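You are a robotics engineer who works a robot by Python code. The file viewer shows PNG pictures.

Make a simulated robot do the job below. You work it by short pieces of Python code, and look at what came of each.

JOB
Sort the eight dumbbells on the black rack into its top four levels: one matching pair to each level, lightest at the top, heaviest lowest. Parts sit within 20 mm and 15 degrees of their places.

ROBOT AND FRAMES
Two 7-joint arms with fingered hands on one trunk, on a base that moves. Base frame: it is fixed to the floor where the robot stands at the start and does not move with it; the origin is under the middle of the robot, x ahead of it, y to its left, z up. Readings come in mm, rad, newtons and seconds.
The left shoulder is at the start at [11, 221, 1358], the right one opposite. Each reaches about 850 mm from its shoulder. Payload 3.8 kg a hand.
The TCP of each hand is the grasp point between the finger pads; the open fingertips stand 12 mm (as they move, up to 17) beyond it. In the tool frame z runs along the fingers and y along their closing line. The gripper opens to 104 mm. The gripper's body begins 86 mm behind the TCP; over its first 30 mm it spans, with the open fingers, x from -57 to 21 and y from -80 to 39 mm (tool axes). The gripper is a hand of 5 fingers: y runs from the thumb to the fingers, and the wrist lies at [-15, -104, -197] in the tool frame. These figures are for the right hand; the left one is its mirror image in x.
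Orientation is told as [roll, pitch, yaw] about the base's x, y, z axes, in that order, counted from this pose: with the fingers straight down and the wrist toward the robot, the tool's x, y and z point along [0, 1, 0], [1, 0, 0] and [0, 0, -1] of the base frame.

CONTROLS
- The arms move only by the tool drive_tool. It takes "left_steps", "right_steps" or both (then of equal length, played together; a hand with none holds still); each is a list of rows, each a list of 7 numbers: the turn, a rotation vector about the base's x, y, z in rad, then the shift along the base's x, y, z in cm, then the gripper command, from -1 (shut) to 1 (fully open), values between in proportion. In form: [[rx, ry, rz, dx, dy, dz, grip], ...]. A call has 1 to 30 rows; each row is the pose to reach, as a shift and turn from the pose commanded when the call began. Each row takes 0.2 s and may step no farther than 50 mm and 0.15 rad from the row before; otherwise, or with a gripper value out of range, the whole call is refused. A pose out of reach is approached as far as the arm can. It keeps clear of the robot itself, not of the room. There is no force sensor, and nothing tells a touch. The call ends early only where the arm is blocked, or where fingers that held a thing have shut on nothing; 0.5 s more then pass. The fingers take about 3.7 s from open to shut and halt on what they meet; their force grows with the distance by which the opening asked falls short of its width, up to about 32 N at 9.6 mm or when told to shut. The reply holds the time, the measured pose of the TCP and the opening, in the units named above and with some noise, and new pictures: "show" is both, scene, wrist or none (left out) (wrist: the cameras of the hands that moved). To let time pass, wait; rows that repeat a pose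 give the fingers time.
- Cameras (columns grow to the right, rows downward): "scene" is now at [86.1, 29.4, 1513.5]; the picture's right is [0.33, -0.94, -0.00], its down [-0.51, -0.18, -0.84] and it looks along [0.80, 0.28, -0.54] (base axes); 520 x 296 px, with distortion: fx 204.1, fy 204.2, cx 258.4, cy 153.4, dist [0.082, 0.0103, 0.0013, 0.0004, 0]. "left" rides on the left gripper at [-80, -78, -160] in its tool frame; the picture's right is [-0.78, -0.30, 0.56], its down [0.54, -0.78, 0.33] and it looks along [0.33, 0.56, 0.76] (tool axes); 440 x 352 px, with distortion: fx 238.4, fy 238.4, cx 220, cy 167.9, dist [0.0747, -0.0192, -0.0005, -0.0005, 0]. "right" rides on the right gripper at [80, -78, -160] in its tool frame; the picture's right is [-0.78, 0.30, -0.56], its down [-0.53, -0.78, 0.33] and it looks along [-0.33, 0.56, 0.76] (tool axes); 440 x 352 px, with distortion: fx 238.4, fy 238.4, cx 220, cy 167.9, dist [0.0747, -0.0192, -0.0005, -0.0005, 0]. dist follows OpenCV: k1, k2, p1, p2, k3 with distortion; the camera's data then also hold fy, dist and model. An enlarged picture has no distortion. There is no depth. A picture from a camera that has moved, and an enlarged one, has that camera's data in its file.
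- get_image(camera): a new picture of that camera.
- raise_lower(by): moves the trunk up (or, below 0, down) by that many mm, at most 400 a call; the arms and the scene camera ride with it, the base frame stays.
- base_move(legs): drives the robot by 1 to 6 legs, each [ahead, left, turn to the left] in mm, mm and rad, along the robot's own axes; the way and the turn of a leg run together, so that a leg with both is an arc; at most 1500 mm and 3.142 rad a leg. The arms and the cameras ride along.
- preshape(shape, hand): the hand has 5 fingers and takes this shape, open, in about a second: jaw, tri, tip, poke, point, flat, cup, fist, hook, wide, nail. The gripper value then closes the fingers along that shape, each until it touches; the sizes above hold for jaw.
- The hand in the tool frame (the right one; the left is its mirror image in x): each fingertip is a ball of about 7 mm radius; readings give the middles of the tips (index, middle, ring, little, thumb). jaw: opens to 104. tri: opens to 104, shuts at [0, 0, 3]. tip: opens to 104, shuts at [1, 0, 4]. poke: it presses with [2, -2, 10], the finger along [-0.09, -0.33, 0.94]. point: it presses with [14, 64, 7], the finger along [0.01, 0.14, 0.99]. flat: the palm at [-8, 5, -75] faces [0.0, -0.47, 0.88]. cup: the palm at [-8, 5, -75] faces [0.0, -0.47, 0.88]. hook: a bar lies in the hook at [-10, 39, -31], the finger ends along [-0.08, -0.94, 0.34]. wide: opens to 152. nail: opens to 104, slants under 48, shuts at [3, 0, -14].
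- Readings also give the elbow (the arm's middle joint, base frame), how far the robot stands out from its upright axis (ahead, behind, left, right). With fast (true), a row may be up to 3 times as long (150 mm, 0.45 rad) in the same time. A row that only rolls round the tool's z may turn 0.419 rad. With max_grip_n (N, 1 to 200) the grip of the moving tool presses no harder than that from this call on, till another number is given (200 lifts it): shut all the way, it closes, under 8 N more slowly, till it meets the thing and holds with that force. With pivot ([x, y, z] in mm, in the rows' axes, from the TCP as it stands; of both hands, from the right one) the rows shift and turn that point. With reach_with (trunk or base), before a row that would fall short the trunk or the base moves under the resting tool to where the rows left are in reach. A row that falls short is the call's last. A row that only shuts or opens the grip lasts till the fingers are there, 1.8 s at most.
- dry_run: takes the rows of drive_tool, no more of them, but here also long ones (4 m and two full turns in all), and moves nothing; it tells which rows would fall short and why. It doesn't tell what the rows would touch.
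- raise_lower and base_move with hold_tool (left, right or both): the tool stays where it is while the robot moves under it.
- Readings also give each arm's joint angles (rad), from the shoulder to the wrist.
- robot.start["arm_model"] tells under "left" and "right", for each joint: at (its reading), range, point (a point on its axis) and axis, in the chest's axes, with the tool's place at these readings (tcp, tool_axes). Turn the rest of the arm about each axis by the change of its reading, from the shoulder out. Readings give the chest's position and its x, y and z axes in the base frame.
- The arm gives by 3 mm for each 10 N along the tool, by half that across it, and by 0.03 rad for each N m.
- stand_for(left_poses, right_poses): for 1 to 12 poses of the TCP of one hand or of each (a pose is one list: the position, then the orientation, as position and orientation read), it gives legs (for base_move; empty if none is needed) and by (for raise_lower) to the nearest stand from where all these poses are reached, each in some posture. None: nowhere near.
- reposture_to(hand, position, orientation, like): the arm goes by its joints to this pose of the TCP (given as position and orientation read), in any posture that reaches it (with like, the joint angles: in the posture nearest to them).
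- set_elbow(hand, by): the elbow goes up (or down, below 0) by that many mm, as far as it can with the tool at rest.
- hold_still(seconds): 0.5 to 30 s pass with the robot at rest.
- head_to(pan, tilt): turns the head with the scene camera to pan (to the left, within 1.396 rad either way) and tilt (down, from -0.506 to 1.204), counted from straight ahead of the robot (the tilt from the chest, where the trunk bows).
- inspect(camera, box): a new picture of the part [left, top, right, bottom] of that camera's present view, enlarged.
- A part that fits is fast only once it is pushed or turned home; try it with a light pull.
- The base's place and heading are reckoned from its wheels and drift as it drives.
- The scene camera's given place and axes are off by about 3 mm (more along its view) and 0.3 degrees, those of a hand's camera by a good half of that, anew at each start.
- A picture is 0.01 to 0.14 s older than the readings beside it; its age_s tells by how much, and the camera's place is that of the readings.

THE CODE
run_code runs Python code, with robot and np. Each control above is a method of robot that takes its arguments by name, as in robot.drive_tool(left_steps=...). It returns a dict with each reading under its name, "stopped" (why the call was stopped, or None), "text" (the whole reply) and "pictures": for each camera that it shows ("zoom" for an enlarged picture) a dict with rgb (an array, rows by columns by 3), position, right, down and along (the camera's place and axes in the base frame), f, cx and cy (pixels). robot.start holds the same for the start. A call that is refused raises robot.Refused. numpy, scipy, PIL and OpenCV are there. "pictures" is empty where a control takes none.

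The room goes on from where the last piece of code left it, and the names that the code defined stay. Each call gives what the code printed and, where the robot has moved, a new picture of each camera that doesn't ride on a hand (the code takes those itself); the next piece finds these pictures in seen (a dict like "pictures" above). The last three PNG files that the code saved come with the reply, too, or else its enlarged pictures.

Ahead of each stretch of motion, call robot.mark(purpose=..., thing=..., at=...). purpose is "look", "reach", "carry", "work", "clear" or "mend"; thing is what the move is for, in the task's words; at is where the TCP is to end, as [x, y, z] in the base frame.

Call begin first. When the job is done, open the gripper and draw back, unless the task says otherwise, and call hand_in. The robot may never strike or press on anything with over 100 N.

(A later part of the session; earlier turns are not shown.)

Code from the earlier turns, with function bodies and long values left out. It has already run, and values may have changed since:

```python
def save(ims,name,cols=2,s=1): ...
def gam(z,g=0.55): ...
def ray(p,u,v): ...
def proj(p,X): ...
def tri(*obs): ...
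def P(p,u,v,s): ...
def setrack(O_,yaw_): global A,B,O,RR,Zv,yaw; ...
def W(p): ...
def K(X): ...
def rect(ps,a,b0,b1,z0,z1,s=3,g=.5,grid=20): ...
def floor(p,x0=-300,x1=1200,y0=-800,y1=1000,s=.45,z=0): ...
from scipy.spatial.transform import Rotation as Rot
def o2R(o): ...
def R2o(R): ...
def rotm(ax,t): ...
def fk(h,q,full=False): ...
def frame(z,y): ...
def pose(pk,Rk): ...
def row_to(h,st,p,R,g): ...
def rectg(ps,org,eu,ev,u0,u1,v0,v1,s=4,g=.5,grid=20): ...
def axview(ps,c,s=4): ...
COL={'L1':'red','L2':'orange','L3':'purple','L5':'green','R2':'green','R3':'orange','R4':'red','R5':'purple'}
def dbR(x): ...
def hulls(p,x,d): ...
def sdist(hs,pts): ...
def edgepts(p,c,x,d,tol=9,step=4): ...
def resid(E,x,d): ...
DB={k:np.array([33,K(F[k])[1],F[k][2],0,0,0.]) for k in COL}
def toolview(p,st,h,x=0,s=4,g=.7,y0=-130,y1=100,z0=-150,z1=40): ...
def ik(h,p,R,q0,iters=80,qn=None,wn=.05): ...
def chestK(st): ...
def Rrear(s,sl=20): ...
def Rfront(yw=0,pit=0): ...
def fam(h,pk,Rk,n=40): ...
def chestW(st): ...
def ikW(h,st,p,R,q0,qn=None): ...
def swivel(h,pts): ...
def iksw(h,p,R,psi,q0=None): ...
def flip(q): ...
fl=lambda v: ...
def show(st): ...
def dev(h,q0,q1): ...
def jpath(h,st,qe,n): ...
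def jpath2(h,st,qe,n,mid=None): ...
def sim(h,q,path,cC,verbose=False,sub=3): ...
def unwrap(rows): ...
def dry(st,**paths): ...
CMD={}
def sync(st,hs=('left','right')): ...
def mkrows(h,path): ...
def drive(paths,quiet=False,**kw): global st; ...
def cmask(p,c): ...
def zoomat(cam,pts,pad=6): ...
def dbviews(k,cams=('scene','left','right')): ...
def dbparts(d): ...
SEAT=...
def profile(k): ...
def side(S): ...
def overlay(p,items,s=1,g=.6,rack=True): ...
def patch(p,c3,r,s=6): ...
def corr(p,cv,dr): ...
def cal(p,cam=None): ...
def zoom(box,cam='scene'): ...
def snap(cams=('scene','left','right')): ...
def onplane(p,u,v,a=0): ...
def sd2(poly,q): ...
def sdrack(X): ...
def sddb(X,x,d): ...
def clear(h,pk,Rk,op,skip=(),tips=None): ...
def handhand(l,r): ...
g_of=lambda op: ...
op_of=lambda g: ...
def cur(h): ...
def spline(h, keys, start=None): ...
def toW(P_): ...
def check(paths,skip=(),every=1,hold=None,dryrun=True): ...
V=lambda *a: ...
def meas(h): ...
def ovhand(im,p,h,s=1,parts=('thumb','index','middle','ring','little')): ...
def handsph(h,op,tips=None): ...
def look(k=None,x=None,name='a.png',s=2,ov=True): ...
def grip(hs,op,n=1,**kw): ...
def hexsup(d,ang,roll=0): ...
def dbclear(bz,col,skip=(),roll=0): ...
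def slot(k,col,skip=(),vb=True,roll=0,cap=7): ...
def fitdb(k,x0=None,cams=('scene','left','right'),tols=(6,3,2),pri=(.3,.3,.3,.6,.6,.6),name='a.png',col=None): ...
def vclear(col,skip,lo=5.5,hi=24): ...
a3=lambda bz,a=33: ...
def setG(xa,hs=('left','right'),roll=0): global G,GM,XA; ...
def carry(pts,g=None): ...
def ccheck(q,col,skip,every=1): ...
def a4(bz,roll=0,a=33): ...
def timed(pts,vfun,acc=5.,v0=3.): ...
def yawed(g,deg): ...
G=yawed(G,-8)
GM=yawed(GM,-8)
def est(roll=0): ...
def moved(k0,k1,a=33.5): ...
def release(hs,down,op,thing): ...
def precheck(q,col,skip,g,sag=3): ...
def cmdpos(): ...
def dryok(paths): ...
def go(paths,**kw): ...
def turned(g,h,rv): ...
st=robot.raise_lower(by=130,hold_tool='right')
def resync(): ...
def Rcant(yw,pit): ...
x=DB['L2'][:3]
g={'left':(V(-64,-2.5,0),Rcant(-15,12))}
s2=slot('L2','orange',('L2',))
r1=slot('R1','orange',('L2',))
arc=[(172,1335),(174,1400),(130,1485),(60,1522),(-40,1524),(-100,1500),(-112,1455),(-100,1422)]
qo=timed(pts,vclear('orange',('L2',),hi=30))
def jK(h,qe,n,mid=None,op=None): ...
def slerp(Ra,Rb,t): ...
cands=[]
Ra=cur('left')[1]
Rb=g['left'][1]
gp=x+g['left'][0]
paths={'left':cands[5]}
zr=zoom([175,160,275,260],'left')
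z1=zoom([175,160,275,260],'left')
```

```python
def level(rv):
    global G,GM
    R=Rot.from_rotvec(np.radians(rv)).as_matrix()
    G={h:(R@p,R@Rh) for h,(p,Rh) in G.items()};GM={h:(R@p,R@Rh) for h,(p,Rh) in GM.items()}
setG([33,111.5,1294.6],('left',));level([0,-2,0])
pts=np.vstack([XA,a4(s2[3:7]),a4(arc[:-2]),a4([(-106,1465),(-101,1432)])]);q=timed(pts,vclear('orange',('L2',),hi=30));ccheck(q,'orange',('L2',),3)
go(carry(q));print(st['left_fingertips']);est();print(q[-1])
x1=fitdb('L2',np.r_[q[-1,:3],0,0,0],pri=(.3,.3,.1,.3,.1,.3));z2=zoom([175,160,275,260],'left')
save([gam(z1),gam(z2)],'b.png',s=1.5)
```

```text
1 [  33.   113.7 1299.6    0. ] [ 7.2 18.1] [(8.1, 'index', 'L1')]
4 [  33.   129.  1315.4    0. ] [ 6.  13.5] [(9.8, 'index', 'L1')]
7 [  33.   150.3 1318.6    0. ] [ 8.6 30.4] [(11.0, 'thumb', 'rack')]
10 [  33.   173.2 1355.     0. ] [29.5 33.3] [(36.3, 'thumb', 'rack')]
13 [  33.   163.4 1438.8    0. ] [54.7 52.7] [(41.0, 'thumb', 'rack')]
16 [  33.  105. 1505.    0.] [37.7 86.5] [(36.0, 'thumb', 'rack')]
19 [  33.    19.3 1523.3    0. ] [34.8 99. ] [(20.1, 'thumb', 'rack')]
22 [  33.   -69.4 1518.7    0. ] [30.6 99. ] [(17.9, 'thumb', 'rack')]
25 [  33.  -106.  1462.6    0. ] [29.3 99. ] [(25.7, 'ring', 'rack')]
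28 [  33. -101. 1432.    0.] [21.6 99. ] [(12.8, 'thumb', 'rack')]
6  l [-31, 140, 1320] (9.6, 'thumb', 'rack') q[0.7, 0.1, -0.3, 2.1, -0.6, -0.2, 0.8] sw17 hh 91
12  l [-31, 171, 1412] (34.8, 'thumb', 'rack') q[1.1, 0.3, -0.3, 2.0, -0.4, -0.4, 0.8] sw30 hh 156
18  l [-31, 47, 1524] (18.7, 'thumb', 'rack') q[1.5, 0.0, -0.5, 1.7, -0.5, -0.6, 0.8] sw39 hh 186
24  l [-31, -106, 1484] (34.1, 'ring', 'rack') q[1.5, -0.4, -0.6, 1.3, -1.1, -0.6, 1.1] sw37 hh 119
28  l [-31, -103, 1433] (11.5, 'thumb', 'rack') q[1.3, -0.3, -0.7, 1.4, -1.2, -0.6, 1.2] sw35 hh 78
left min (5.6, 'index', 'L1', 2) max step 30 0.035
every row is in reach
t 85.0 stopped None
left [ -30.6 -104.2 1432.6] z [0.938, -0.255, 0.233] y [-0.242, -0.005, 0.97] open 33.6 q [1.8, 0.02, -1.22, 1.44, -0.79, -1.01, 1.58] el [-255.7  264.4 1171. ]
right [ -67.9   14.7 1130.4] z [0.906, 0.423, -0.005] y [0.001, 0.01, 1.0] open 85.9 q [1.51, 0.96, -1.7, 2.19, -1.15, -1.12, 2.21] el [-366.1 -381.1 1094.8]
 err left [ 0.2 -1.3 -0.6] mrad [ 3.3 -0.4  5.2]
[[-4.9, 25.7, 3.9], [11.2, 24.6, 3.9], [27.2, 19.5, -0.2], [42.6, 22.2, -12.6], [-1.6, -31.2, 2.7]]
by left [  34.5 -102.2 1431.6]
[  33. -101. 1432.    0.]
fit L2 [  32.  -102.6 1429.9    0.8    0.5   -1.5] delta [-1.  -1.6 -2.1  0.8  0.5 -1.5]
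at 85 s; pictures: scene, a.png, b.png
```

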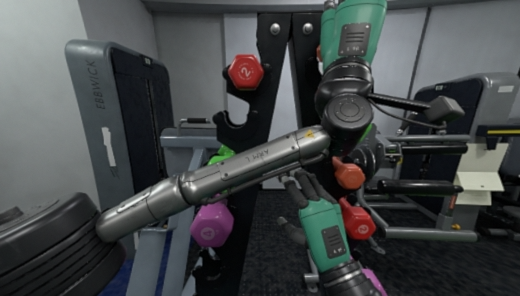

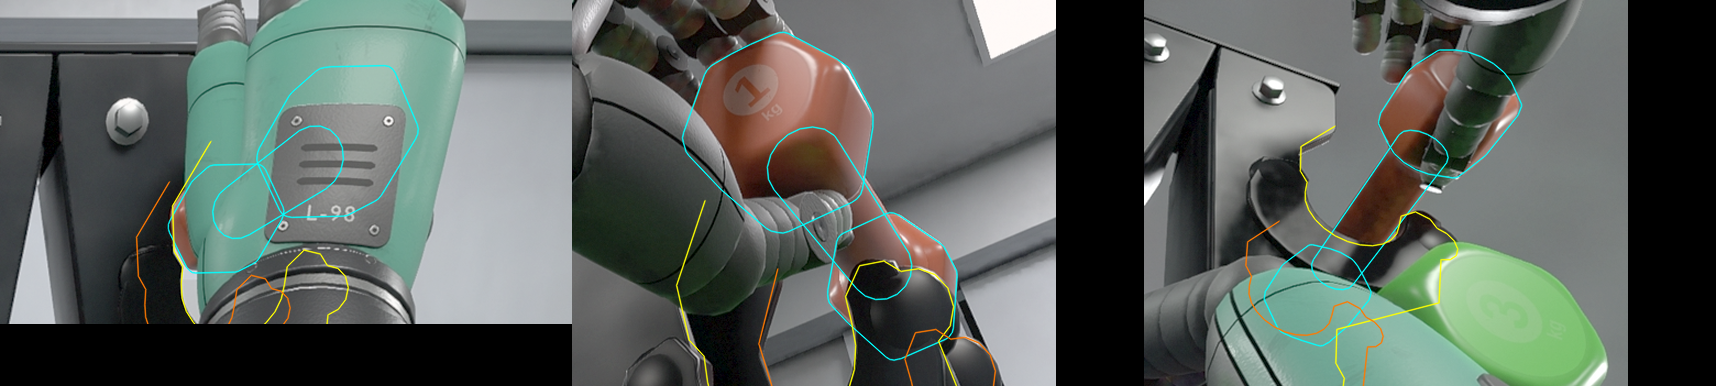

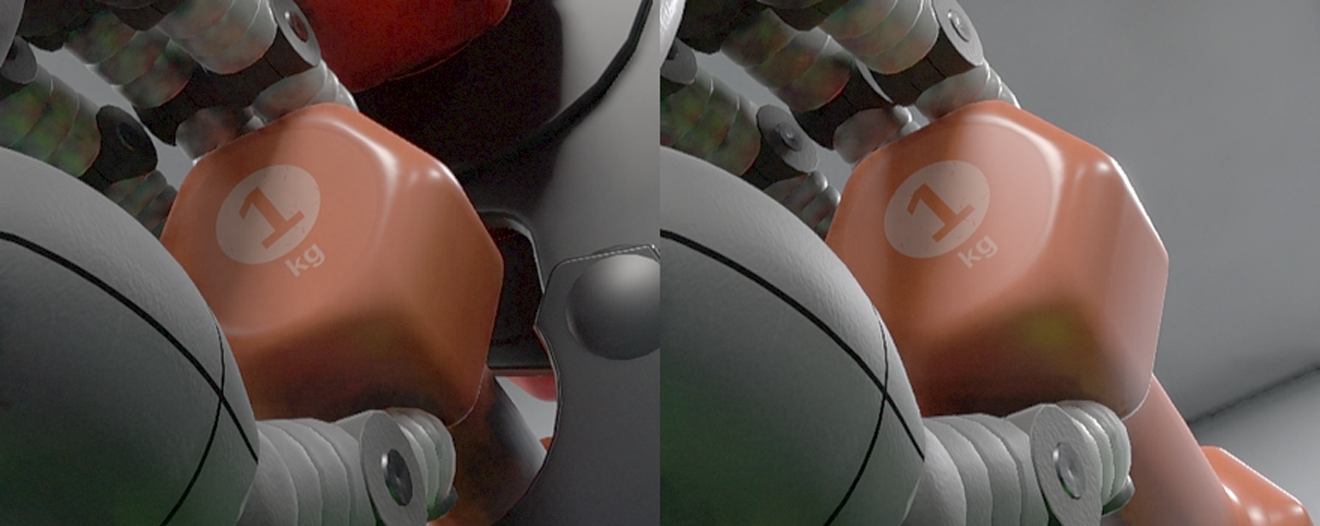

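```python
setG([33,-102.5,1430.3],('left',))
pts=np.vstack([XA,a4(r1[3::-1]),a4(r1[0]+[0,-5])]);q=timed(pts,vclear('orange',('L2',)));ccheck(q,'orange',('L2',),2)
go(carry(q));print(st['left_fingertips']);est()
moved('L2','R1',33);fitdb('R1')
print(clear('left',*cur('left')[:2],62,skip=('R1',)),clear('left',*cur('left')[:2],62))
```

```text
1 [  33.   -99.5 1425.9    0. ] [16.1 93.9] [(9.7, 'thumb', 'rack')]
3 [  33.   -89.  1409.2    0. ] [ 8.1 77.1] [(10.8, 'thumb', 'rack')]
5 [  33.   -81.7 1396.3    0. ] [ 7.1 64.2] [(9.9, 'thumb', 'rack')]
7 [  33.   -78.3 1380.5    0. ] [ 4.9 48.5] [(9.4, 'thumb', 'rack')]
9 [  33.   -78.3 1370.5    0. ] [-5.1 38.5] [(9.4, 'thumb', 'rack')]
6  l [-31, -79, 1391] (9.6, 'thumb', 'rack') q[1.7, 0.1, -1.3, 1.6, -0.9, -1.0, 1.6] sw83 hh 40
9  l [-31, -79, 1373] (9.6, 'thumb', 'rack') q[1.7, 0.1, -1.3, 1.6, -0.9, -1.1, 1.6] sw83 hh 24
left min (9.6, 'thumb', 'rack', 6) max step 10 0.0
every row is in reach
t 87.1 stopped None
left [ -31.2  -79.2 1376.7] z [0.937, -0.255, 0.238] y [-0.247, -0.003, 0.969] open 33.4 q [1.68, 0.14, -1.27, 1.6, -0.89, -1.06, 1.62] el [-254.8  291.3 1133.8]
right [ -68.5   14.8 1130.8] z [0.906, 0.423, -0.004] y [-0.0, 0.009, 1.0] open 85.9 q [1.51, 0.96, -1.7, 2.19, -1.15, -1.12, 2.21] el [-365.5 -380.1 1095.4]
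 err left [-0.4 -0.5  3.4] mrad [ 1.9 -5.4  5. ]
[[-5.6, 25.4, 3.4], [11.2, 24.6, 3.9], [27.2, 19.5, -0.2], [42.6, 22.2, -12.6], [0.3, -29.3, 2.5]]
by left [  32.5  -77.5 1374.4]
fit R1 [  28.5  -76.  1373.5   -0.2   -0.5   -0.4] delta [-4.5  2.3 -2.  -0.2 -0.5 -0.4]
(8.2, 'thumb', 'rack') (4.9, 'index', 'R1')
at 87 s; pictures: scene, a.png
```

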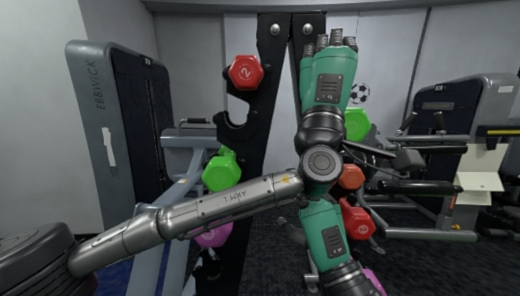

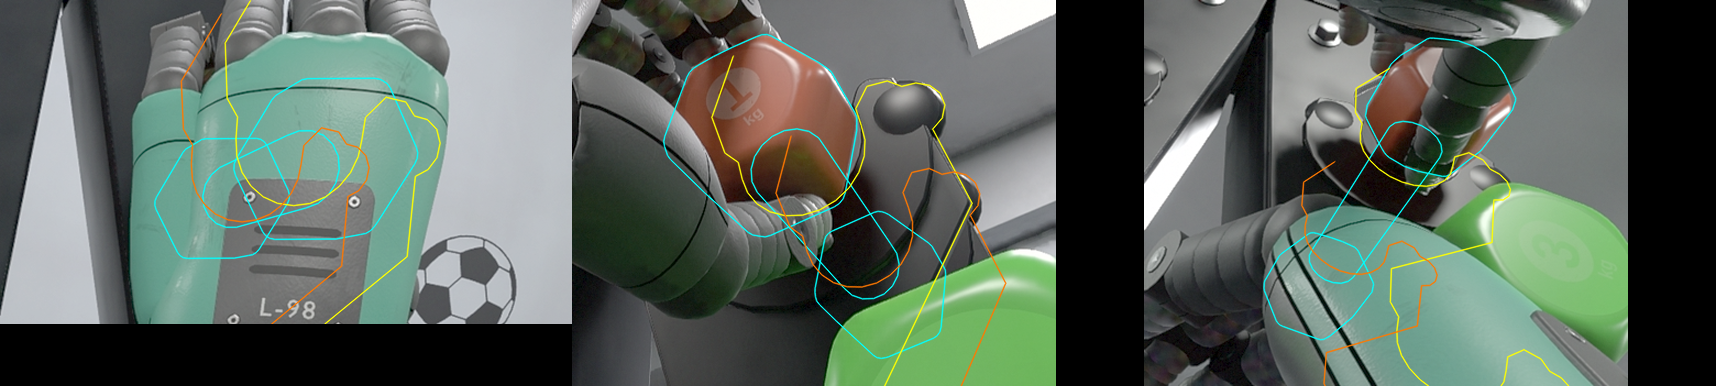

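```python
release(('left',),None,66,'1 kg dumbbell on the right, level 1')
x=DB['L1'][:3];g={'left':(V(70,2,0),Rrear(1,23)),'right':(V(-74,3,0),Rfront(10))}
s1=slot('L1','red',('L1',));s2=slot('L2','red',('L1',))
pts=np.vstack([a4(s1),a4([(176,1352),(170,1325)]),a4(s2[6::-1])]);qr_=timed(pts,vclear('red',('L1',)));precheck(qr_,'red',('L1',),g)
cands=[];Ra=cur('left')[1];Rb=g['left'][1];gp=x+g['left'][0];p0=cur('left')[0]
for t in(.35,.55,.8):
    for pit in(-10,0,10):
        Rm=slerp(Ra,Rb,t)@Rot.from_euler('x',-pit,degrees=True).as_matrix()
        P_=spline('left',[(4,p0+V(-38,22,6),Ra,68),(9,V(-105,75,1382),slerp(Ra,Rm,.4),76),(15,V(-45,205,1374),Rm,82),(21,V(72,170,1368),slerp(Ra,Rb,.97),82),(28,gp,Rb,82)])
        o=sim('left',st['left_joint angles'],[w[:2] for w in toW(P_)],chestW(st))
        cands.append(P_);print(len(cands)-1,t,pit,np.round(o[-1][0],2).tolist(),[round(v[2]) for v in o[::3]],'q5',[round(float(v[0][4]),1) for v in o[::3]],min(clear('left',*w) for w in P_[2:25]),dryok({'left':P_})[1][:100])
```

```text
t 89.3 stopped None
left [ -31.3  -78.1 1373.9] z [0.937, -0.256, 0.237] y [-0.246, -0.003, 0.969] open 64.8 q [1.68, 0.13, -1.28, 1.59, -0.9, -1.06, 1.63] el [-255.9  297.9 1132.7]
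right [ -67.    15.  1132.1] z [0.906, 0.423, -0.004] y [-0.001, 0.01, 1.0] open 85.9 q [1.51, 0.96, -1.7, 2.19, -1.15, -1.12, 2.21] el [-365.5 -380.1 1095.4]
 err left [-0.5  0.6  0.6] mrad [ 2.2 -4.4  4.1]
L1 red [(84.8, 1367.6, -0.1, 99.0), (84.8, 1375.6, 7.2, 99.0), (85.8, 1386.5, 7.2, 99.0), (91.5, 1396.9, 7.0, 99.0), (100.1, 1405.4, 7.1, 99.0), (111.6, 1410.1, 7.1, 99.0), (127.1, 1409.6, 8.9, 99.0), (145.3, 1402.4, 12.1, 99.0), (161.5, 1386.6, 15.4, 99.0)]
L2 red [(109.8, 1278.7, -0.1, 41.8), (109.8, 1286.7, 7.2, 49.8), (110.8, 1297.6, 7.2, 60.7), (117.3, 1307.3, 5.9, 70.5), (126.6, 1313.9, 4.1, 77.0), (137.0, 1318.7, 4.4, 81.8), (152.1, 1320.7, 8.9, 83.9), (170.3, 1313.5, 12.1, 76.9), (186.5, 1297.7, 15.4, 64.0)]
left [((2.0, 1), ('thumb', 'rack'))]
right []
db min [ 3.8 61.1] rows 29
0 0.35 -10 [1.6, 0.18, -0.5, 0.72, -0.53, 0.8, 1.68] [83, 83, 82, 79, 74, 64, 38, 32, 31, 31] q5 [-0.9, -0.8, -0.7, -0.4, -0.4, -0.5, -0.6, -0.5, -0.5, -0.5] (7.6, 'thumb', 'R1') every row is in reach
1 0.35 0 [2.29, 0.33, -2.37, 0.86, -1.57, -1.05, 3.0] [83, 83, 82, 79, 73, 63, 110, 131, 133, 133] q5 [-0.9, -0.8, -0.7, -0.6, -0.8, -1.4, -1.7, -1.6, -1.6, -1.6] (7.6, 'thumb', 'R1') every row is in reach
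2 0.35 10 [2.29, 0.33, -2.37, 0.86, -1.57, -1.05, 3.0] [83, 83, 81, 78, 74, 71, 107, 131, 133, 133] q5 [-0.9, -0.8, -0.8, -0.8, -1.1, -1.6, -1.7, -1.6, -1.6, -1.6] (7.6, 'thumb', 'R1') every row is in reach
3 0.55 -10 [1.62, 0.21, -0.59, 0.72, -0.41, 0.79, 1.64] [83, 83, 82, 78, 71, 57, 41, 37, 36, 36] q5 [-0.9, -0.8, -0.6, -0.4, -0.4, -0.4, -0.4, -0.4, -0.4, -0.4] (7.6, 'thumb', 'R1') every row is in reach
4 0.55 0 [2.29, 0.33, -2.37, 0.86, -1.57, -1.05, 3.0] [83, 83, 81, 77, 68, 80, 120, 131, 133, 133] q5 [-0.9, -0.8, -0.7, -0.6, -1.0, -1.7, -1.6, -1.6, -1.6, -1.6] (7.6, 'thumb', 'R1') every row is in reach
5 0.55 10 [2.29, 0.33, -2.37, 0.86, -1.57, -1.05, 3.0] [83, 83, 81, 77, 71, 78, 114, 131, 133, 133] q5 [-0.9, -0.8, -0.8, -0.8, -1.3, -1.7, -1.7, -1.6, -1.6, -1.6] (7.6, 'thumb', 'R1') every row is in reach
6 0.8 -10 [1.63, 0.22, -0.63, 0.72, -0.37, 0.78, 1.62] [83, 83, 81, 77, 63, 54, 43, 39, 38, 38] q5 [-0.9, -0.8, -0.6, -0.4, -0.4, -0.4, -0.4, -0.3, -0.4, -0.4] (7.6, 'thumb', 'R1') every row is in reach
7 0.8 0 [1.56, 0.07, -0.21, 0.72, -0.89, 0.87, 1.78] [83, 83, 81, 75, 43, 24, 17, 14, 14, 13] q5 [-0.9, -0.8, -0.7, -0.6, -1.1, -1.0, -0.9, -0.9, -0.9, -0.9] (7.6, 'thumb', 'R1') every row is in reach
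8 0.8 10 [2.29, 0.33, -2.37, 0.86, -1.57, -1.05, 3.0] [83, 83, 81, 75, 69, 97, 122, 131, 133, 133] q5 [-0.9, -0.8, -0.7, -0.8, -1.7, -1.7, -1.6, -1.6, -1.6, -1.6] (7.6, 'thumb', 'R1') every row is in reach
at 89 s; pictures: scene
```

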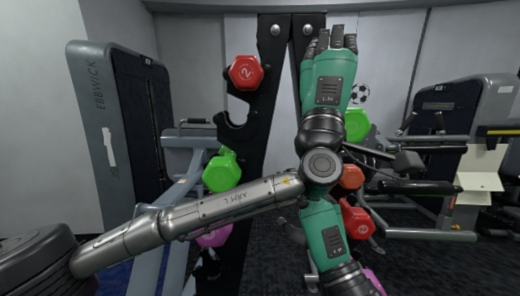

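```python
g={'left':(V(71,2,0),Rrear(1,22)),'right':(V(-74,3,0),Rfront(10))};precheck(qr_,'red',('L1',),g)
Rb=g['left'][1];gp=x+g['left'][0];Rm=slerp(Ra,Rb,.7)@Rot.from_euler('x',12,degrees=True).as_matrix()
pr0,Rr0,_=cur('right');gr=x+g['right'][0]
paths={'left':spline('left',[(4,p0+V(-38,22,6),Ra,68),(9,V(-105,75,1382),slerp(Ra,Rm,.4),76),(15,V(-45,205,1374),Rm,82),(21,V(72,170,1368),slerp(Ra,Rb,.97),82),(28,gp,Rb,82)]),
'right':spline('right',[(7,pr0+V(-3,0,0),Rr0,84),(15,V(-92,35,1260),Rfront(18),82),(22,gr+V(-48,-10,-3),Rfront(11),82),(28,gr,g['right'][1],82)])}
check(paths,every=2)
cp_=carry(qr_,g);check({h:paths[h]+cp_[h] for h in g},skip=('L1',),every=6)
```

```text
left [((3.8, 1), ('thumb', 'rack'))]
right []
db min [ 3.8 61.1] rows 29
2  l [-46, -72, 1376] (7.7, 'thumb', 'R1') q[1.7, 0.2, -1.3, 1.7, -0.9, -1.1, 1.6] sw83 r [-68, 15, 1130] (58.4, 'little', 'rack') q[1.5, 1.0, -1.7, 2.2, -1.2, -1.1, 2.2] sw92 hh 35
4  l [-69, -57, 1379] (14.1, 'thumb', 'R1') q[1.7, 0.2, -1.3, 1.8, -0.8, -1.1, 1.5] sw83 r [-69, 15, 1130] (59.2, 'little', 'rack') q[1.5, 1.0, -1.7, 2.2, -1.2, -1.1, 2.2] sw92 hh 54
6  l [-87, -15, 1381] (52.6, 'thumb', 'R1') q[1.7, 0.4, -1.2, 2.0, -0.7, -1.1, 1.5] sw82 r [-70, 15, 1130] (60.3, 'little', 'rack') q[1.5, 1.0, -1.7, 2.2, -1.2, -1.1, 2.2] sw92 hh 91
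8  l [-103, 47, 1382] (35.7, 'thumb', 'L1') q[1.6, 0.7, -1.1, 2.2, -0.5, -0.9, 1.6] sw81 r [-72, 15, 1134] (62.5, 'little', 'rack') q[1.5, 1.0, -1.7, 2.2, -1.1, -1.1, 2.2] sw92 hh 138
10  l [-102, 101, 1382] (32.4, 'thumb', 'L1') q[1.6, 0.9, -1.0, 2.2, -0.4, -0.6, 1.7] sw78 r [-78, 19, 1161] (61.7, 'little', 'R2') q[1.5, 1.0, -1.7, 2.3, -1.0, -1.1, 2.1] sw91 hh 135
12  l [-85, 158, 1379] (56.8, 'thumb', 'L1') q[1.6, 1.1, -0.9, 2.1, -0.3, -0.2, 1.9] sw72 r [-86, 24, 1201] (52.1, 'little', 'R2') q[1.6, 0.9, -1.6, 2.3, -0.9, -1.1, 2.0] sw91 hh 140
14  l [-59, 199, 1375] (74.5, 'thumb', 'rack') q[1.5, 1.1, -0.8, 1.9, -0.3, 0.1, 1.9] sw65 r [-91, 31, 1243] (59.4, 'little', 'R2') q[1.7, 0.9, -1.5, 2.3, -0.7, -1.2, 1.9] sw92 hh 158
16  l [-28, 203, 1373] (59.4, 'thumb', 'rack') q[1.5, 1.0, -0.8, 1.7, -0.3, 0.3, 1.9] sw59 r [-92, 40, 1277] (38.9, 'index', 'L1') q[1.8, 0.8, -1.5, 2.3, -0.6, -1.2, 1.8] sw93 hh 158
18  l [18, 193, 1370] (42.3, 'thumb', 'rack') q[1.5, 0.8, -0.7, 1.4, -0.2, 0.5, 1.8] sw51 r [-91, 54, 1316] (23.3, 'index', 'L1') q[1.8, 0.7, -1.4, 2.3, -0.4, -1.3, 1.7] sw95 hh 158
20  l [60, 178, 1368] (28.5, 'thumb', 'rack') q[1.5, 0.6, -0.7, 1.1, -0.2, 0.7, 1.7] sw45 r [-90, 68, 1349] (23.4, 'middle', 'L1') q[1.9, 0.7, -1.4, 2.2, -0.3, -1.3, 1.6] sw97 hh 161
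22  l [79, 160, 1368] (19.6, 'thumb', 'rack') q[1.6, 0.5, -0.7, 0.9, -0.2, 0.8, 1.7] sw44 r [-88, 78, 1365] (26.3, 'middle', 'L1') q[1.9, 0.6, -1.4, 2.2, -0.3, -1.3, 1.5] sw98 hh 161
24  l [92, 130, 1368] (17.5, 'thumb', 'rack') q[1.6, 0.4, -0.7, 0.8, -0.2, 0.8, 1.6] sw44 r [-75, 83, 1366] (17.9, 'middle', 'L1') q[1.9, 0.6, -1.4, 2.1, -0.3, -1.3, 1.5] sw98 hh 144
26  l [101, 100, 1368] (9.4, 'thumb', 'rack') q[1.6, 0.3, -0.7, 0.7, -0.2, 0.8, 1.6] sw43 r [-52, 86, 1367] (12.6, 'thumb', 'L1') q[1.9, 0.5, -1.4, 2.0, -0.3, -1.3, 1.6] sw97 hh 112
28  l [105, 87, 1368] (5.1, 'thumb', 'rack') q[1.7, 0.2, -0.7, 0.7, -0.2, 0.8, 1.6] sw43 r [-40, 88, 1368] (9.3, 'thumb', 'L1') q[1.9, 0.5, -1.4, 2.0, -0.4, -1.2, 1.6] sw96 hh 98
left min (5.1, 'thumb', 'rack', 28) max step 32 0.084
right min (9.3, 'thumb', 'L1', 28) max step 22 0.022
every row is in reach
6  l [-87, -15, 1381] (52.6, 'thumb', 'R1') q[1.7, 0.4, -1.2, 2.0, -0.7, -1.1, 1.5] sw82 r [-70, 15, 1130] (60.3, 'little', 'rack') q[1.5, 1.0, -1.7, 2.2, -1.2, -1.1, 2.2] sw92 hh 91
12  l [-85, 158, 1379] (78.8, 'thumb', 'rack') q[1.6, 1.1, -0.9, 2.1, -0.3, -0.2, 1.9] sw72 r [-86, 24, 1201] (52.1, 'little', 'R2') q[1.6, 0.9, -1.6, 2.3, -0.9, -1.1, 2.0] sw91 hh 140
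18  l [18, 193, 1370] (42.3, 'thumb', 'rack') q[1.5, 0.8, -0.7, 1.4, -0.2, 0.5, 1.8] sw51 r [-91, 54, 1316] (73.3, 'ring', 'rack') q[1.8, 0.7, -1.4, 2.3, -0.4, -1.3, 1.7] sw95 hh 158
24  l [92, 130, 1368] (17.5, 'thumb', 'rack') q[1.6, 0.4, -0.7, 0.8, -0.2, 0.8, 1.6] sw44 r [-75, 83, 1366] (59.0, 'ring', 'rack') q[1.9, 0.6, -1.4, 2.1, -0.3, -1.3, 1.5] sw98 hh 144
30  l [104, 87, 1379] (3.9, 'thumb', 'rack') q[1.7, 0.2, -0.7, 0.6, -0.2, 0.8, 1.6] sw44 r [-41, 88, 1379] (25.2, 'ring', 'rack') q[1.9, 0.5, -1.4, 2.0, -0.3, -1.2, 1.6] sw97 hh 102
36  l [104, 115, 1410] (18.1, 'thumb', 'rack') q[1.8, 0.2, -0.7, 0.5, -0.3, 0.9, 1.7] sw43 r [-41, 116, 1410] (30.6, 'thumb', 'rack') q[2.0, 0.4, -1.4, 1.8, -0.3, -1.2, 1.5] sw99 hh 102
42  l [104, 172, 1372] (37.7, 'index', 'rack') q[1.7, 0.3, -0.7, 0.6, -0.2, 1.0, 1.7] sw42 r [-41, 173, 1372] (27.7, 'ring', 'rack') q[2.0, 0.2, -1.4, 1.8, -0.4, -1.3, 1.6] sw101 hh 102
48  l [104, 139, 1319] (16.8, 'thumb', 'rack') q[1.5, 0.3, -0.7, 0.8, -0.2, 0.9, 1.6] sw43 r [-41, 140, 1319] (25.2, 'ring', 'rack') q[1.9, 0.4, -1.5, 1.9, -0.5, -1.4, 1.6] sw99 hh 102
54  l [104, 113, 1298] (2.5, 'thumb', 'rack') q[1.5, 0.3, -0.7, 0.8, -0.2, 0.9, 1.5] sw42 r [-41, 114, 1298] (25.3, 'ring', 'rack') q[1.8, 0.5, -1.5, 2.0, -0.5, -1.4, 1.7] sw98 hh 102
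57  l [104, 112, 1279] (2.3, 'index', 'rack') q[1.5, 0.3, -0.7, 0.8, -0.2, 0.9, 1.5] sw42 r [-41, 113, 1279] (25.1, 'ring', 'rack') q[1.8, 0.5, -1.6, 2.0, -0.6, -1.4, 1.7] sw98 hh 102
left min (2.3, 'index', 'rack', 57) max step 32 0.084
right min (24.5, 'ring', 'rack', 28) max step 22 0.022
every row is in reach
at 89 s; pictures: scene
```

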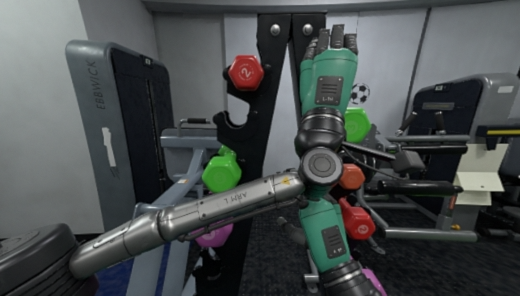

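```python
robot.mark(purpose='reach',thing='2 kg dumbbell on the left, level 1',at=fl(W(gr)))
go(paths);print([clear(h,*meas(h),tips=st[h+'_fingertips']) for h in('left','right')]);look('L1');fitdb('R1',cams=('scene',),name='b.png')
```

```text
t 95.4 stopped None
left [ 106.4   86.5 1367.4] z [0.384, -0.924, 0.005] y [-0.01, 0.002, 1.0] open 79.9 q [1.66, 0.22, -0.71, 0.66, -0.26, 0.82, 1.57] el [-257.1  327.7 1144.6]
right [ -40.8   86.2 1368.7] z [0.983, 0.183, 0.001] y [-0.001, 0.002, 1.0] open 84.1 q [1.91, 0.53, -1.39, 1.97, -0.36, -1.23, 1.58] el [-290.4 -276.6 1196. ]
 err left [ 1.8 -0.4 -0.3] mrad [-1.8 -9.6  9.6]
 err right [-0.4 -1.7  1. ] mrad [-1.6 -0.8  9.5]
[(5.9, 'thumb', 'rack'), (8.8, 'thumb', 'L1')]
fit R1 [  35.8  -78.  1376.6   -0.4    0.    -0.4] delta [ 2.8  0.4  1.2 -0.4  0.  -0.4]
at 95 s; pictures: scene, a.png, b.png
```

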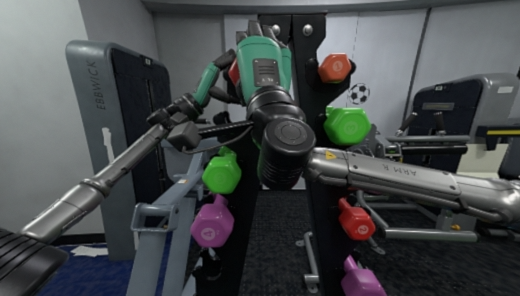

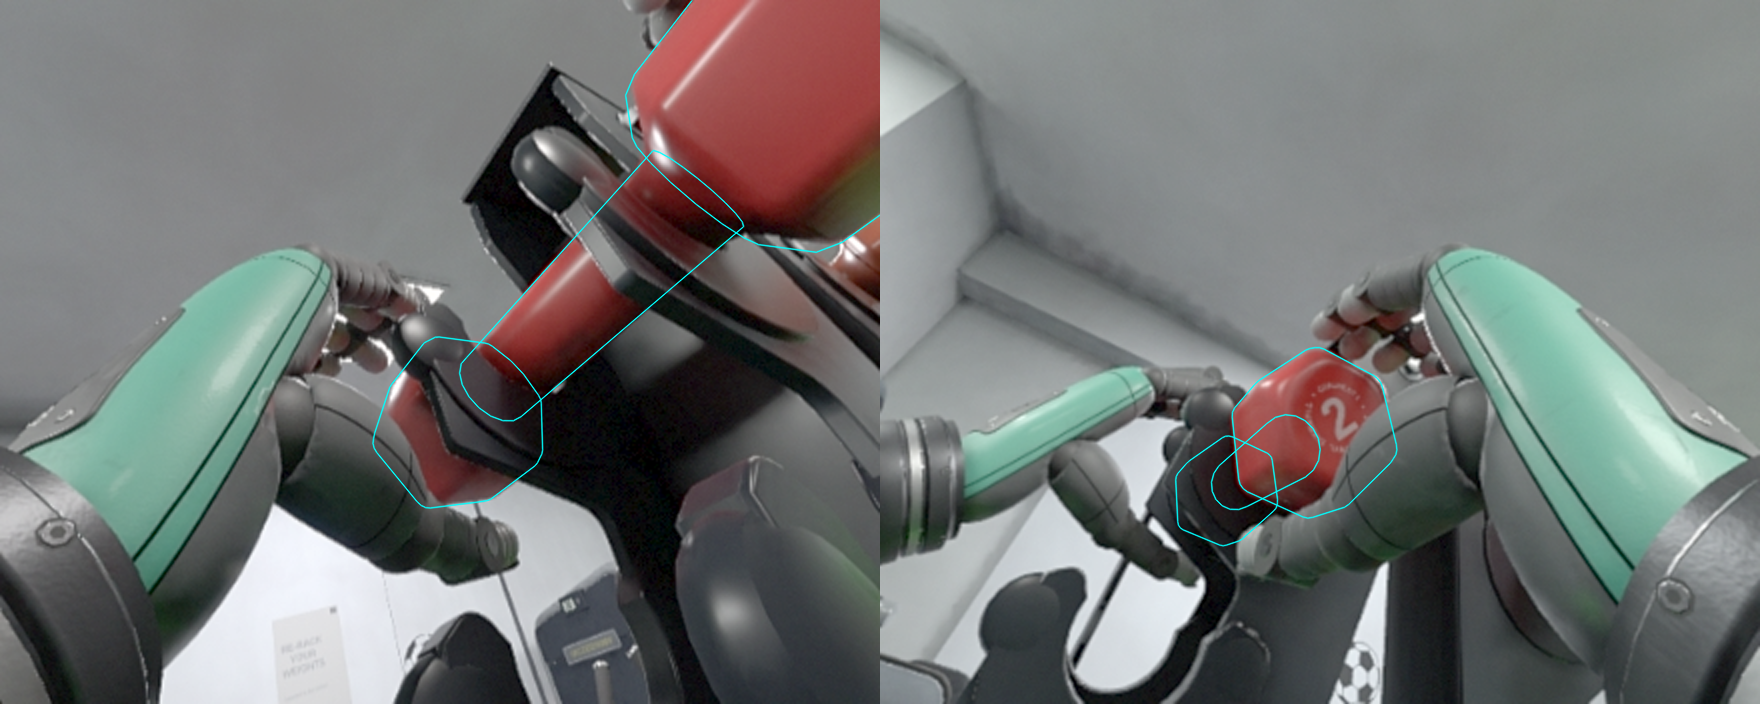

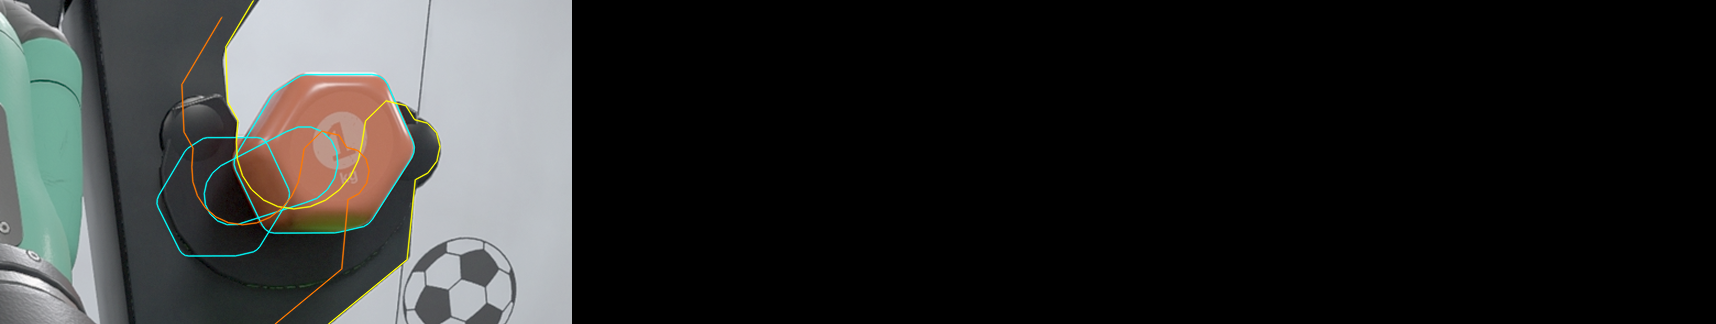

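```python
grip(('left','right'),0)
assert all(38<st[h+'_opening']<58 for h in CMD)
setG(x-V(-1,0,3.5))
robot.mark(purpose='carry',thing='2 kg dumbbell to the left cradle of level 2',at=fl(W(V(33,*s2[0])+G['right'][0])))
pts=np.vstack([XA,a4(s1[2:],[0,-2,-6,-8,-8,-6,-3],34),a4([(175,1355),(172,1328)],0,34),a4(s2[6]+[4,0],0,34)]);q=timed(pts,vclear('red',('L1',)));ccheck(q,'red',('L1',),3)
go(carry(q));print(st['left_fingertips'],st['right_fingertips']);print(q[-1]);est()
x2=fitdb('L1',np.r_[q[-1,:3],0,0,0])
```

```text
t 98.6 stopped None
left [ 105.8   87.  1368. ] z [0.375, -0.927, 0.0] y [-0.005, -0.001, 1.0] open 41.2 q [1.67, 0.22, -0.71, 0.66, -0.26, 0.82, 1.58] el [-258.2  329.4 1143.4]
right [ -40.4   85.9 1368.3] z [0.983, 0.182, 0.0] y [-0.001, 0.005, 1.0] open 42.0 q [1.92, 0.53, -1.39, 1.97, -0.35, -1.23, 1.58] el [-290.4 -276.6 1196. ]
 err left [1.2 0.1 0.3] mrad [ 1.4 -4.6  0.8]
 err right [-0.  -2.   0.6] mrad [-4.7 -0.9  8.5]
left [[-5.8, 30.4, 4.3], [11.1, 30.6, 3.7], [27.4, 24.3, 0.4], [42.5, 26.2, -11.9], [0.2, -34.4, 3.5]]
right [[6.0, 29.6, 3.8], [-10.7, 30.8, 4.3], [-27.9, 24.1, 0.1], [-43.1, 25.4, -11.8], [0.2, -34.6, 2.6]]
1 [  34.4   84.9 1369.     0. ] [ 1.3 99. ] [(5.3, 'thumb', 'rack'), (24.5, 'ring', 'rack')]
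4 [  34.    86.8 1389.9   -0.3] [ 7.2 99. ] [(4.0, 'thumb', 'rack'), (24.9, 'ring', 'rack')]
7 [  34.   101.8 1406.4   -6.4] [ 6.9 99. ] [(8.6, 'thumb', 'rack'), (27.1, 'ring', 'rack')]
10 [  34.   124.6 1409.7   -8. ] [ 8.4 99. ] [(18.7, 'thumb', 'rack'), (27.0, 'thumb', 'rack')]
13 [  34.   156.1 1393.4   -4.1] [13.4 99. ] [(34.5, 'thumb', 'rack'), (33.8, 'thumb', 'rack')]
16 [  34.   174.3 1340.8    0. ] [32.5 99. ] [(37.7, 'thumb', 'rack'), (27.9, 'ring', 'rack')]
19 [  34.   156.1 1320.7    0. ] [10.3 83.9] [(24.3, 'thumb', 'rack'), (25.0, 'ring', 'rack')]
6  l [104, 98, 1405] (5.0, 'thumb', 'rack') q[1.7, 0.2, -0.7, 0.6, -0.2, 0.8, 1.6] sw40 r [-41, 99, 1405] (26.0, 'ring', 'rack') q[2.0, 0.5, -1.4, 1.9, -0.2, -1.2, 1.5] sw98 hh 102
12  l [104, 148, 1406] (27.6, 'thumb', 'rack') q[1.7, 0.3, -0.7, 0.6, -0.2, 0.9, 1.6] sw38 r [-41, 149, 1405] (29.0, 'thumb', 'rack') q[2.0, 0.3, -1.4, 1.8, -0.2, -1.2, 1.5] sw101 hh 102
18  l [104, 163, 1325] (25.4, 'thumb', 'rack') q[1.6, 0.4, -0.7, 0.7, -0.2, 0.9, 1.6] sw41 r [-41, 164, 1325] (26.6, 'ring', 'rack') q[1.9, 0.3, -1.5, 1.8, -0.5, -1.4, 1.6] sw99 hh 102
19  l [104, 158, 1324] (23.1, 'thumb', 'rack') q[1.6, 0.4, -0.7, 0.7, -0.2, 0.9, 1.6] sw41 r [-41, 159, 1324] (25.4, 'ring', 'rack') q[1.9, 0.3, -1.5, 1.8, -0.5, -1.4, 1.6] sw99 hh 102
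left min (3.2, 'thumb', 'rack', 4) max step 21 0.042
right min (24.7, 'ring', 'rack', 1) max step 21 0.042
every row is in reach
t 102.8 stopped None
left [ 105.   158.9 1322.4] z [0.384, -0.923, 0.001] y [-0.006, -0.001, 1.0] open 39.5 q [1.55, 0.37, -0.68, 0.76, -0.23, 0.91, 1.58] el [-266.5  373.2 1115.3]
right [ -39.6  160.1 1324.1] z [0.984, 0.178, -0.0] y [0.0, 0.0, 1.0] open 39.0 q [1.89, 0.3, -1.49, 1.85, -0.46, -1.37, 1.62] el [-268.4 -217.8 1185.1]
 err left [ 1.   0.8 -1.8] mrad [ 1.1 -5.7  9.8]
 err right [ 1.4  1.1 -0.1] mrad [-0.2  0.1  4.5]
[[-6.1, 29.2, 4.0], [10.8, 29.3, 4.1], [27.4, 24.3, 0.4], [42.5, 26.2, -11.9], [-0.7, -36.6, 3.0]] [[6.9, 27.8, 4.9], [-10.0, 27.6, 4.1], [-27.3, 21.6, -0.3], [-43.1, 25.4, -11.8], [0.1, -36.6, 2.9]]
[  34.   156.1 1320.7    0. ]
by left [  33.9  156.8 1318.6]
by right [  35.5  159.1 1320. ]
fit L1 [  34.9  156.5 1322.2   -1.1   -0.7   -1. ] delta [ 0.9  0.4  1.4 -1.1 -0.7 -1. ]
at 103 s; pictures: scene, a.png
```

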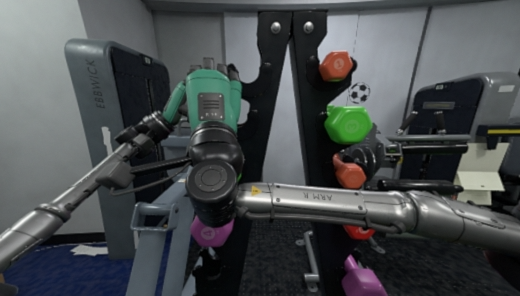

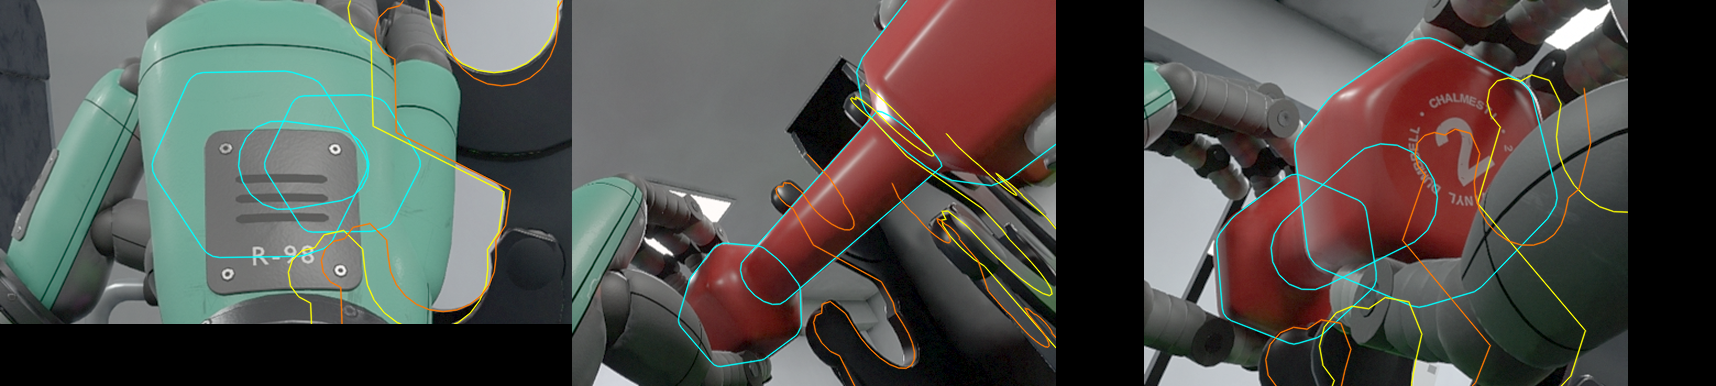

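```python
setG([35,157.3,1321.7])
pts=np.vstack([XA,a4(s2[5::-1],0,35),a4(s2[0]+[0,-5],0,35)]);q=timed(pts,vclear('red',('L1',)));ccheck(q,'red',('L1',),3)
go(carry(q));print(st['left_fingertips'],st['right_fingertips']);est()
moved('L1','L2',34);fitdb('L2')
```

```text
1 [  35.   152.  1321.5    0. ] [ 9.6 84.6] [(21.5, 'thumb', 'rack'), (24.0, 'ring', 'rack')]
4 [  35.   133.  1317.3    0. ] [ 3.8 80.4] [(12.3, 'thumb', 'rack'), (22.8, 'middle', 'rack')]
7 [  35.   119.2 1309.1    0. ] [ 5.2 72.2] [(6.3, 'thumb', 'rack'), (22.8, 'middle', 'rack')]
10 [  35.   109.9 1290.9    0. ] [ 7.4 54.1] [(4.3, 'thumb', 'rack'), (22.9, 'middle', 'rack')]
13 [  35.   109.8 1273.7    0. ] [-5.1 36.8] [(3.1, 'index', 'rack'), (23.7, 'thumb', 'L3')]
6  l [104, 124, 1315] (7.2, 'thumb', 'rack') q[1.5, 0.3, -0.7, 0.8, -0.2, 0.9, 1.6] sw42 r [-41, 125, 1315] (24.2, 'middle', 'rack') q[1.9, 0.4, -1.5, 2.0, -0.5, -1.4, 1.6] sw98 hh 102
12  l [104, 111, 1281] (3.1, 'thumb', 'rack') q[1.4, 0.3, -0.7, 0.8, -0.2, 0.9, 1.5] sw41 r [-41, 112, 1281] (25.6, 'ring', 'rack') q[1.8, 0.5, -1.5, 2.0, -0.5, -1.4, 1.7] sw98 hh 102
13  l [104, 111, 1276] (3.1, 'thumb', 'rack') q[1.4, 0.3, -0.7, 0.8, -0.2, 0.9, 1.5] sw41 r [-41, 112, 1276] (24.1, 'thumb', 'L3') q[1.8, 0.5, -1.6, 2.0, -0.6, -1.4, 1.7] sw98 hh 102
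left min (3.1, 'thumb', 'rack', 12) max step 8 0.0
right min (24.1, 'thumb', 'L3', 13) max step 8 0.0
every row is in reach
t 105.9 stopped None
left [ 103.4  110.6 1279.6] z [0.382, -0.924, 0.001] y [-0.004, -0.0, 1.0] open 40.0 q [1.44, 0.31, -0.67, 0.84, -0.23, 0.86, 1.48] el [-270.6  358.1 1084. ]
right [ -41.8  111.5 1279.3] z [0.984, 0.178, 0.007] y [-0.006, -0.002, 1.0] open 39.8 q [1.81, 0.48, -1.55, 2.0, -0.56, -1.38, 1.69] el [-278.5 -263.9 1164.1]
 err left [-0.6  0.   3.3] mrad [ 0.4 -3.8  7.8]
 err right [-0.8 -0.1  3. ] mrad [ 2.  -6.5  4.5]
[[-5.7, 29.7, 4.5], [11.5, 31.3, 3.3], [27.4, 24.3, 0.4], [42.5, 26.2, -11.9], [0.0, -34.5, 3.0]] [[6.0, 30.4, 4.1], [-9.8, 30.0, 3.8], [-27.9, 23.1, 0.2], [-43.1, 25.4, -11.8], [1.1, -35.3, 2.3]]
by left [  33.3  109.  1278.9]
by right [  32.8  108.6 1276.9]
fit L2 [  31.9  109.1 1279.6    0.7   -0.1   -1.6] delta [-2.1 -0.6  0.9  0.7 -0.1 -1.6]
at 106 s; pictures: scene, a.png
```

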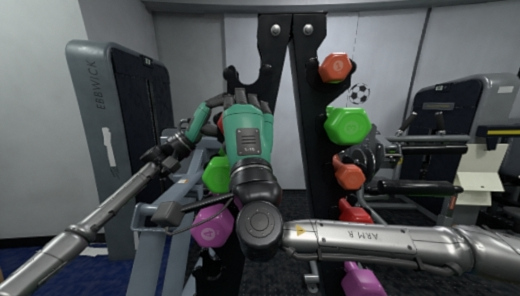

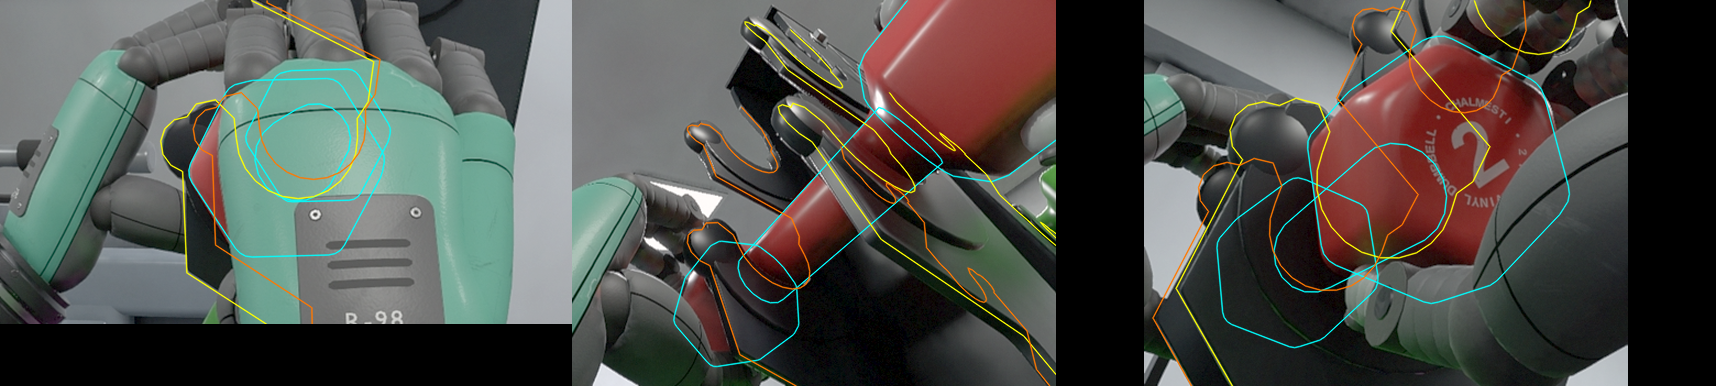

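```python
release(('left','right'),None,78,'2 kg dumbbell on the left, level 2')
DB['L2']=V(33,109.6,1279,0,0,0)
r3=slot('R3','orange',('R3',))
DBs,COLs=dict(DB),dict(COL)
DB['R3']=V(33,SEAT['R3'][0],SEAT['R3'][1]+17,0,0,0);COL['R3']='green';DB.pop('R2')
slot('R4','red',('R4','R5'))
for gr_ in(0,-15,15,30):
    DB['R3'][5]=gr_
    for ro in(0,15,30):
        o=slot('R4','purple',('R4','R5'),vb=False,roll=np.radians(ro));u=timed(a4(o),lambda q:1.,v0=1)
        print(gr_,ro,np.min(dbclear(o[2:],'purple',('R4','R5'),np.radians(ro)),1))
DB.clear();DB.update(DBs);COL.clear();COL.update(COLs);print(DB,COL)
```

```text
t 108.2 stopped None
left [ 103.8  109.5 1276.9] z [0.379, -0.925, 0.001] y [-0.007, -0.001, 1.0] open 76.8 q [1.44, 0.31, -0.67, 0.84, -0.23, 0.86, 1.48] el [-265.9  360.4 1081.6]
right [ -42.   111.1 1278.1] z [0.984, 0.177, 0.006] y [-0.006, -0.004, 1.0] open 77.2 q [1.81, 0.47, -1.55, 2.0, -0.57, -1.38, 1.7] el [-280.  -266.1 1160.4]
 err left [-0.2 -1.   0.6] mrad [ 1.3 -6.7  4.8]
 err right [-1.  -0.4  1.8] mrad [ 3.5 -5.8  3.5]
R3 orange [(-127.8, 1165.8, -0.1, 52.4), (-127.8, 1173.8, 7.8, 44.7), (-131.0, 1186.2, 7.2, 32.3), (-136.3, 1195.9, 7.0, 23.3), (-144.3, 1203.9, 7.1, 18.0), (-155.0, 1208.3, 7.1, 20.8), (-169.6, 1207.9, 8.9, 32.5), (-186.8, 1201.3, 12.1, 50.8), (-202.3, 1186.4, 15.4, 71.6)]
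R4 red [(-150.3, 1062.5, -0.1, 46.3), (-150.3, 1070.5, 7.2, 38.3), (-151.4, 1081.3, 7.2, 27.4), (-157.1, 1091.7, 7.0, 17.1), (-166.2, 1099.4, 6.1, 11.8), (-177.1, 1104.9, 7.1, 14.3), (-192.6, 1104.5, 8.9, 27.5), (-210.9, 1097.3, 12.1, 46.9), (-227.0, 1081.4, 15.4, 68.8)]
0 0 [2.1 2.3]
0 15 [3.3 3.1]
0 30 [4.1 4.6]
-15 0 [3.6 3.3]
-15 15 [3.3 3.2]
-15 30 [4.1 5.5]
15 0 [3.1 3. ]
15 15 [4.1 4.8]
15 30 [4.1 5.5]
30 0 [4.1 4.3]
30 15 [4.1 5.1]
30 30 [4.1 8.5]
{'R2': array([  33.1, -105.3, 1275.3,    0.4,   -1.3,   -0.3]), 'R3': array([  32.1, -128.4, 1166.5,   -0.4,   -0. ,    0.1]), 'R4': array([  33.9, -150.4, 1062.5,   -0.3,    0.3,    0.1]), 'R5': array([  33.2, -175.9,  900.4,   -0. ,   -0.1,    0.2]), 'L4': array([  31. ,  159.5, 1062.2,    0. ,    0. ,    0. ]), 'L3': array([  31.7,  136.8, 1175.3,    0. ,    0. ,    0. ]), 'R1': array([  33. ,  -78.3, 1375.5,    0. ,    0. ,    0. ]), 'L2': array([  33. ,  109.6, 1279. ,    0. ,    0. ,    0. ])} {'R2': 'green', 'R3': 'orange', 'R4': 'red', 'R5': 'purple', 'L4': 'purple', 'L3': 'green', 'R1': 'orange', 'L2': 'red'}
at 108 s; pictures: scene
```

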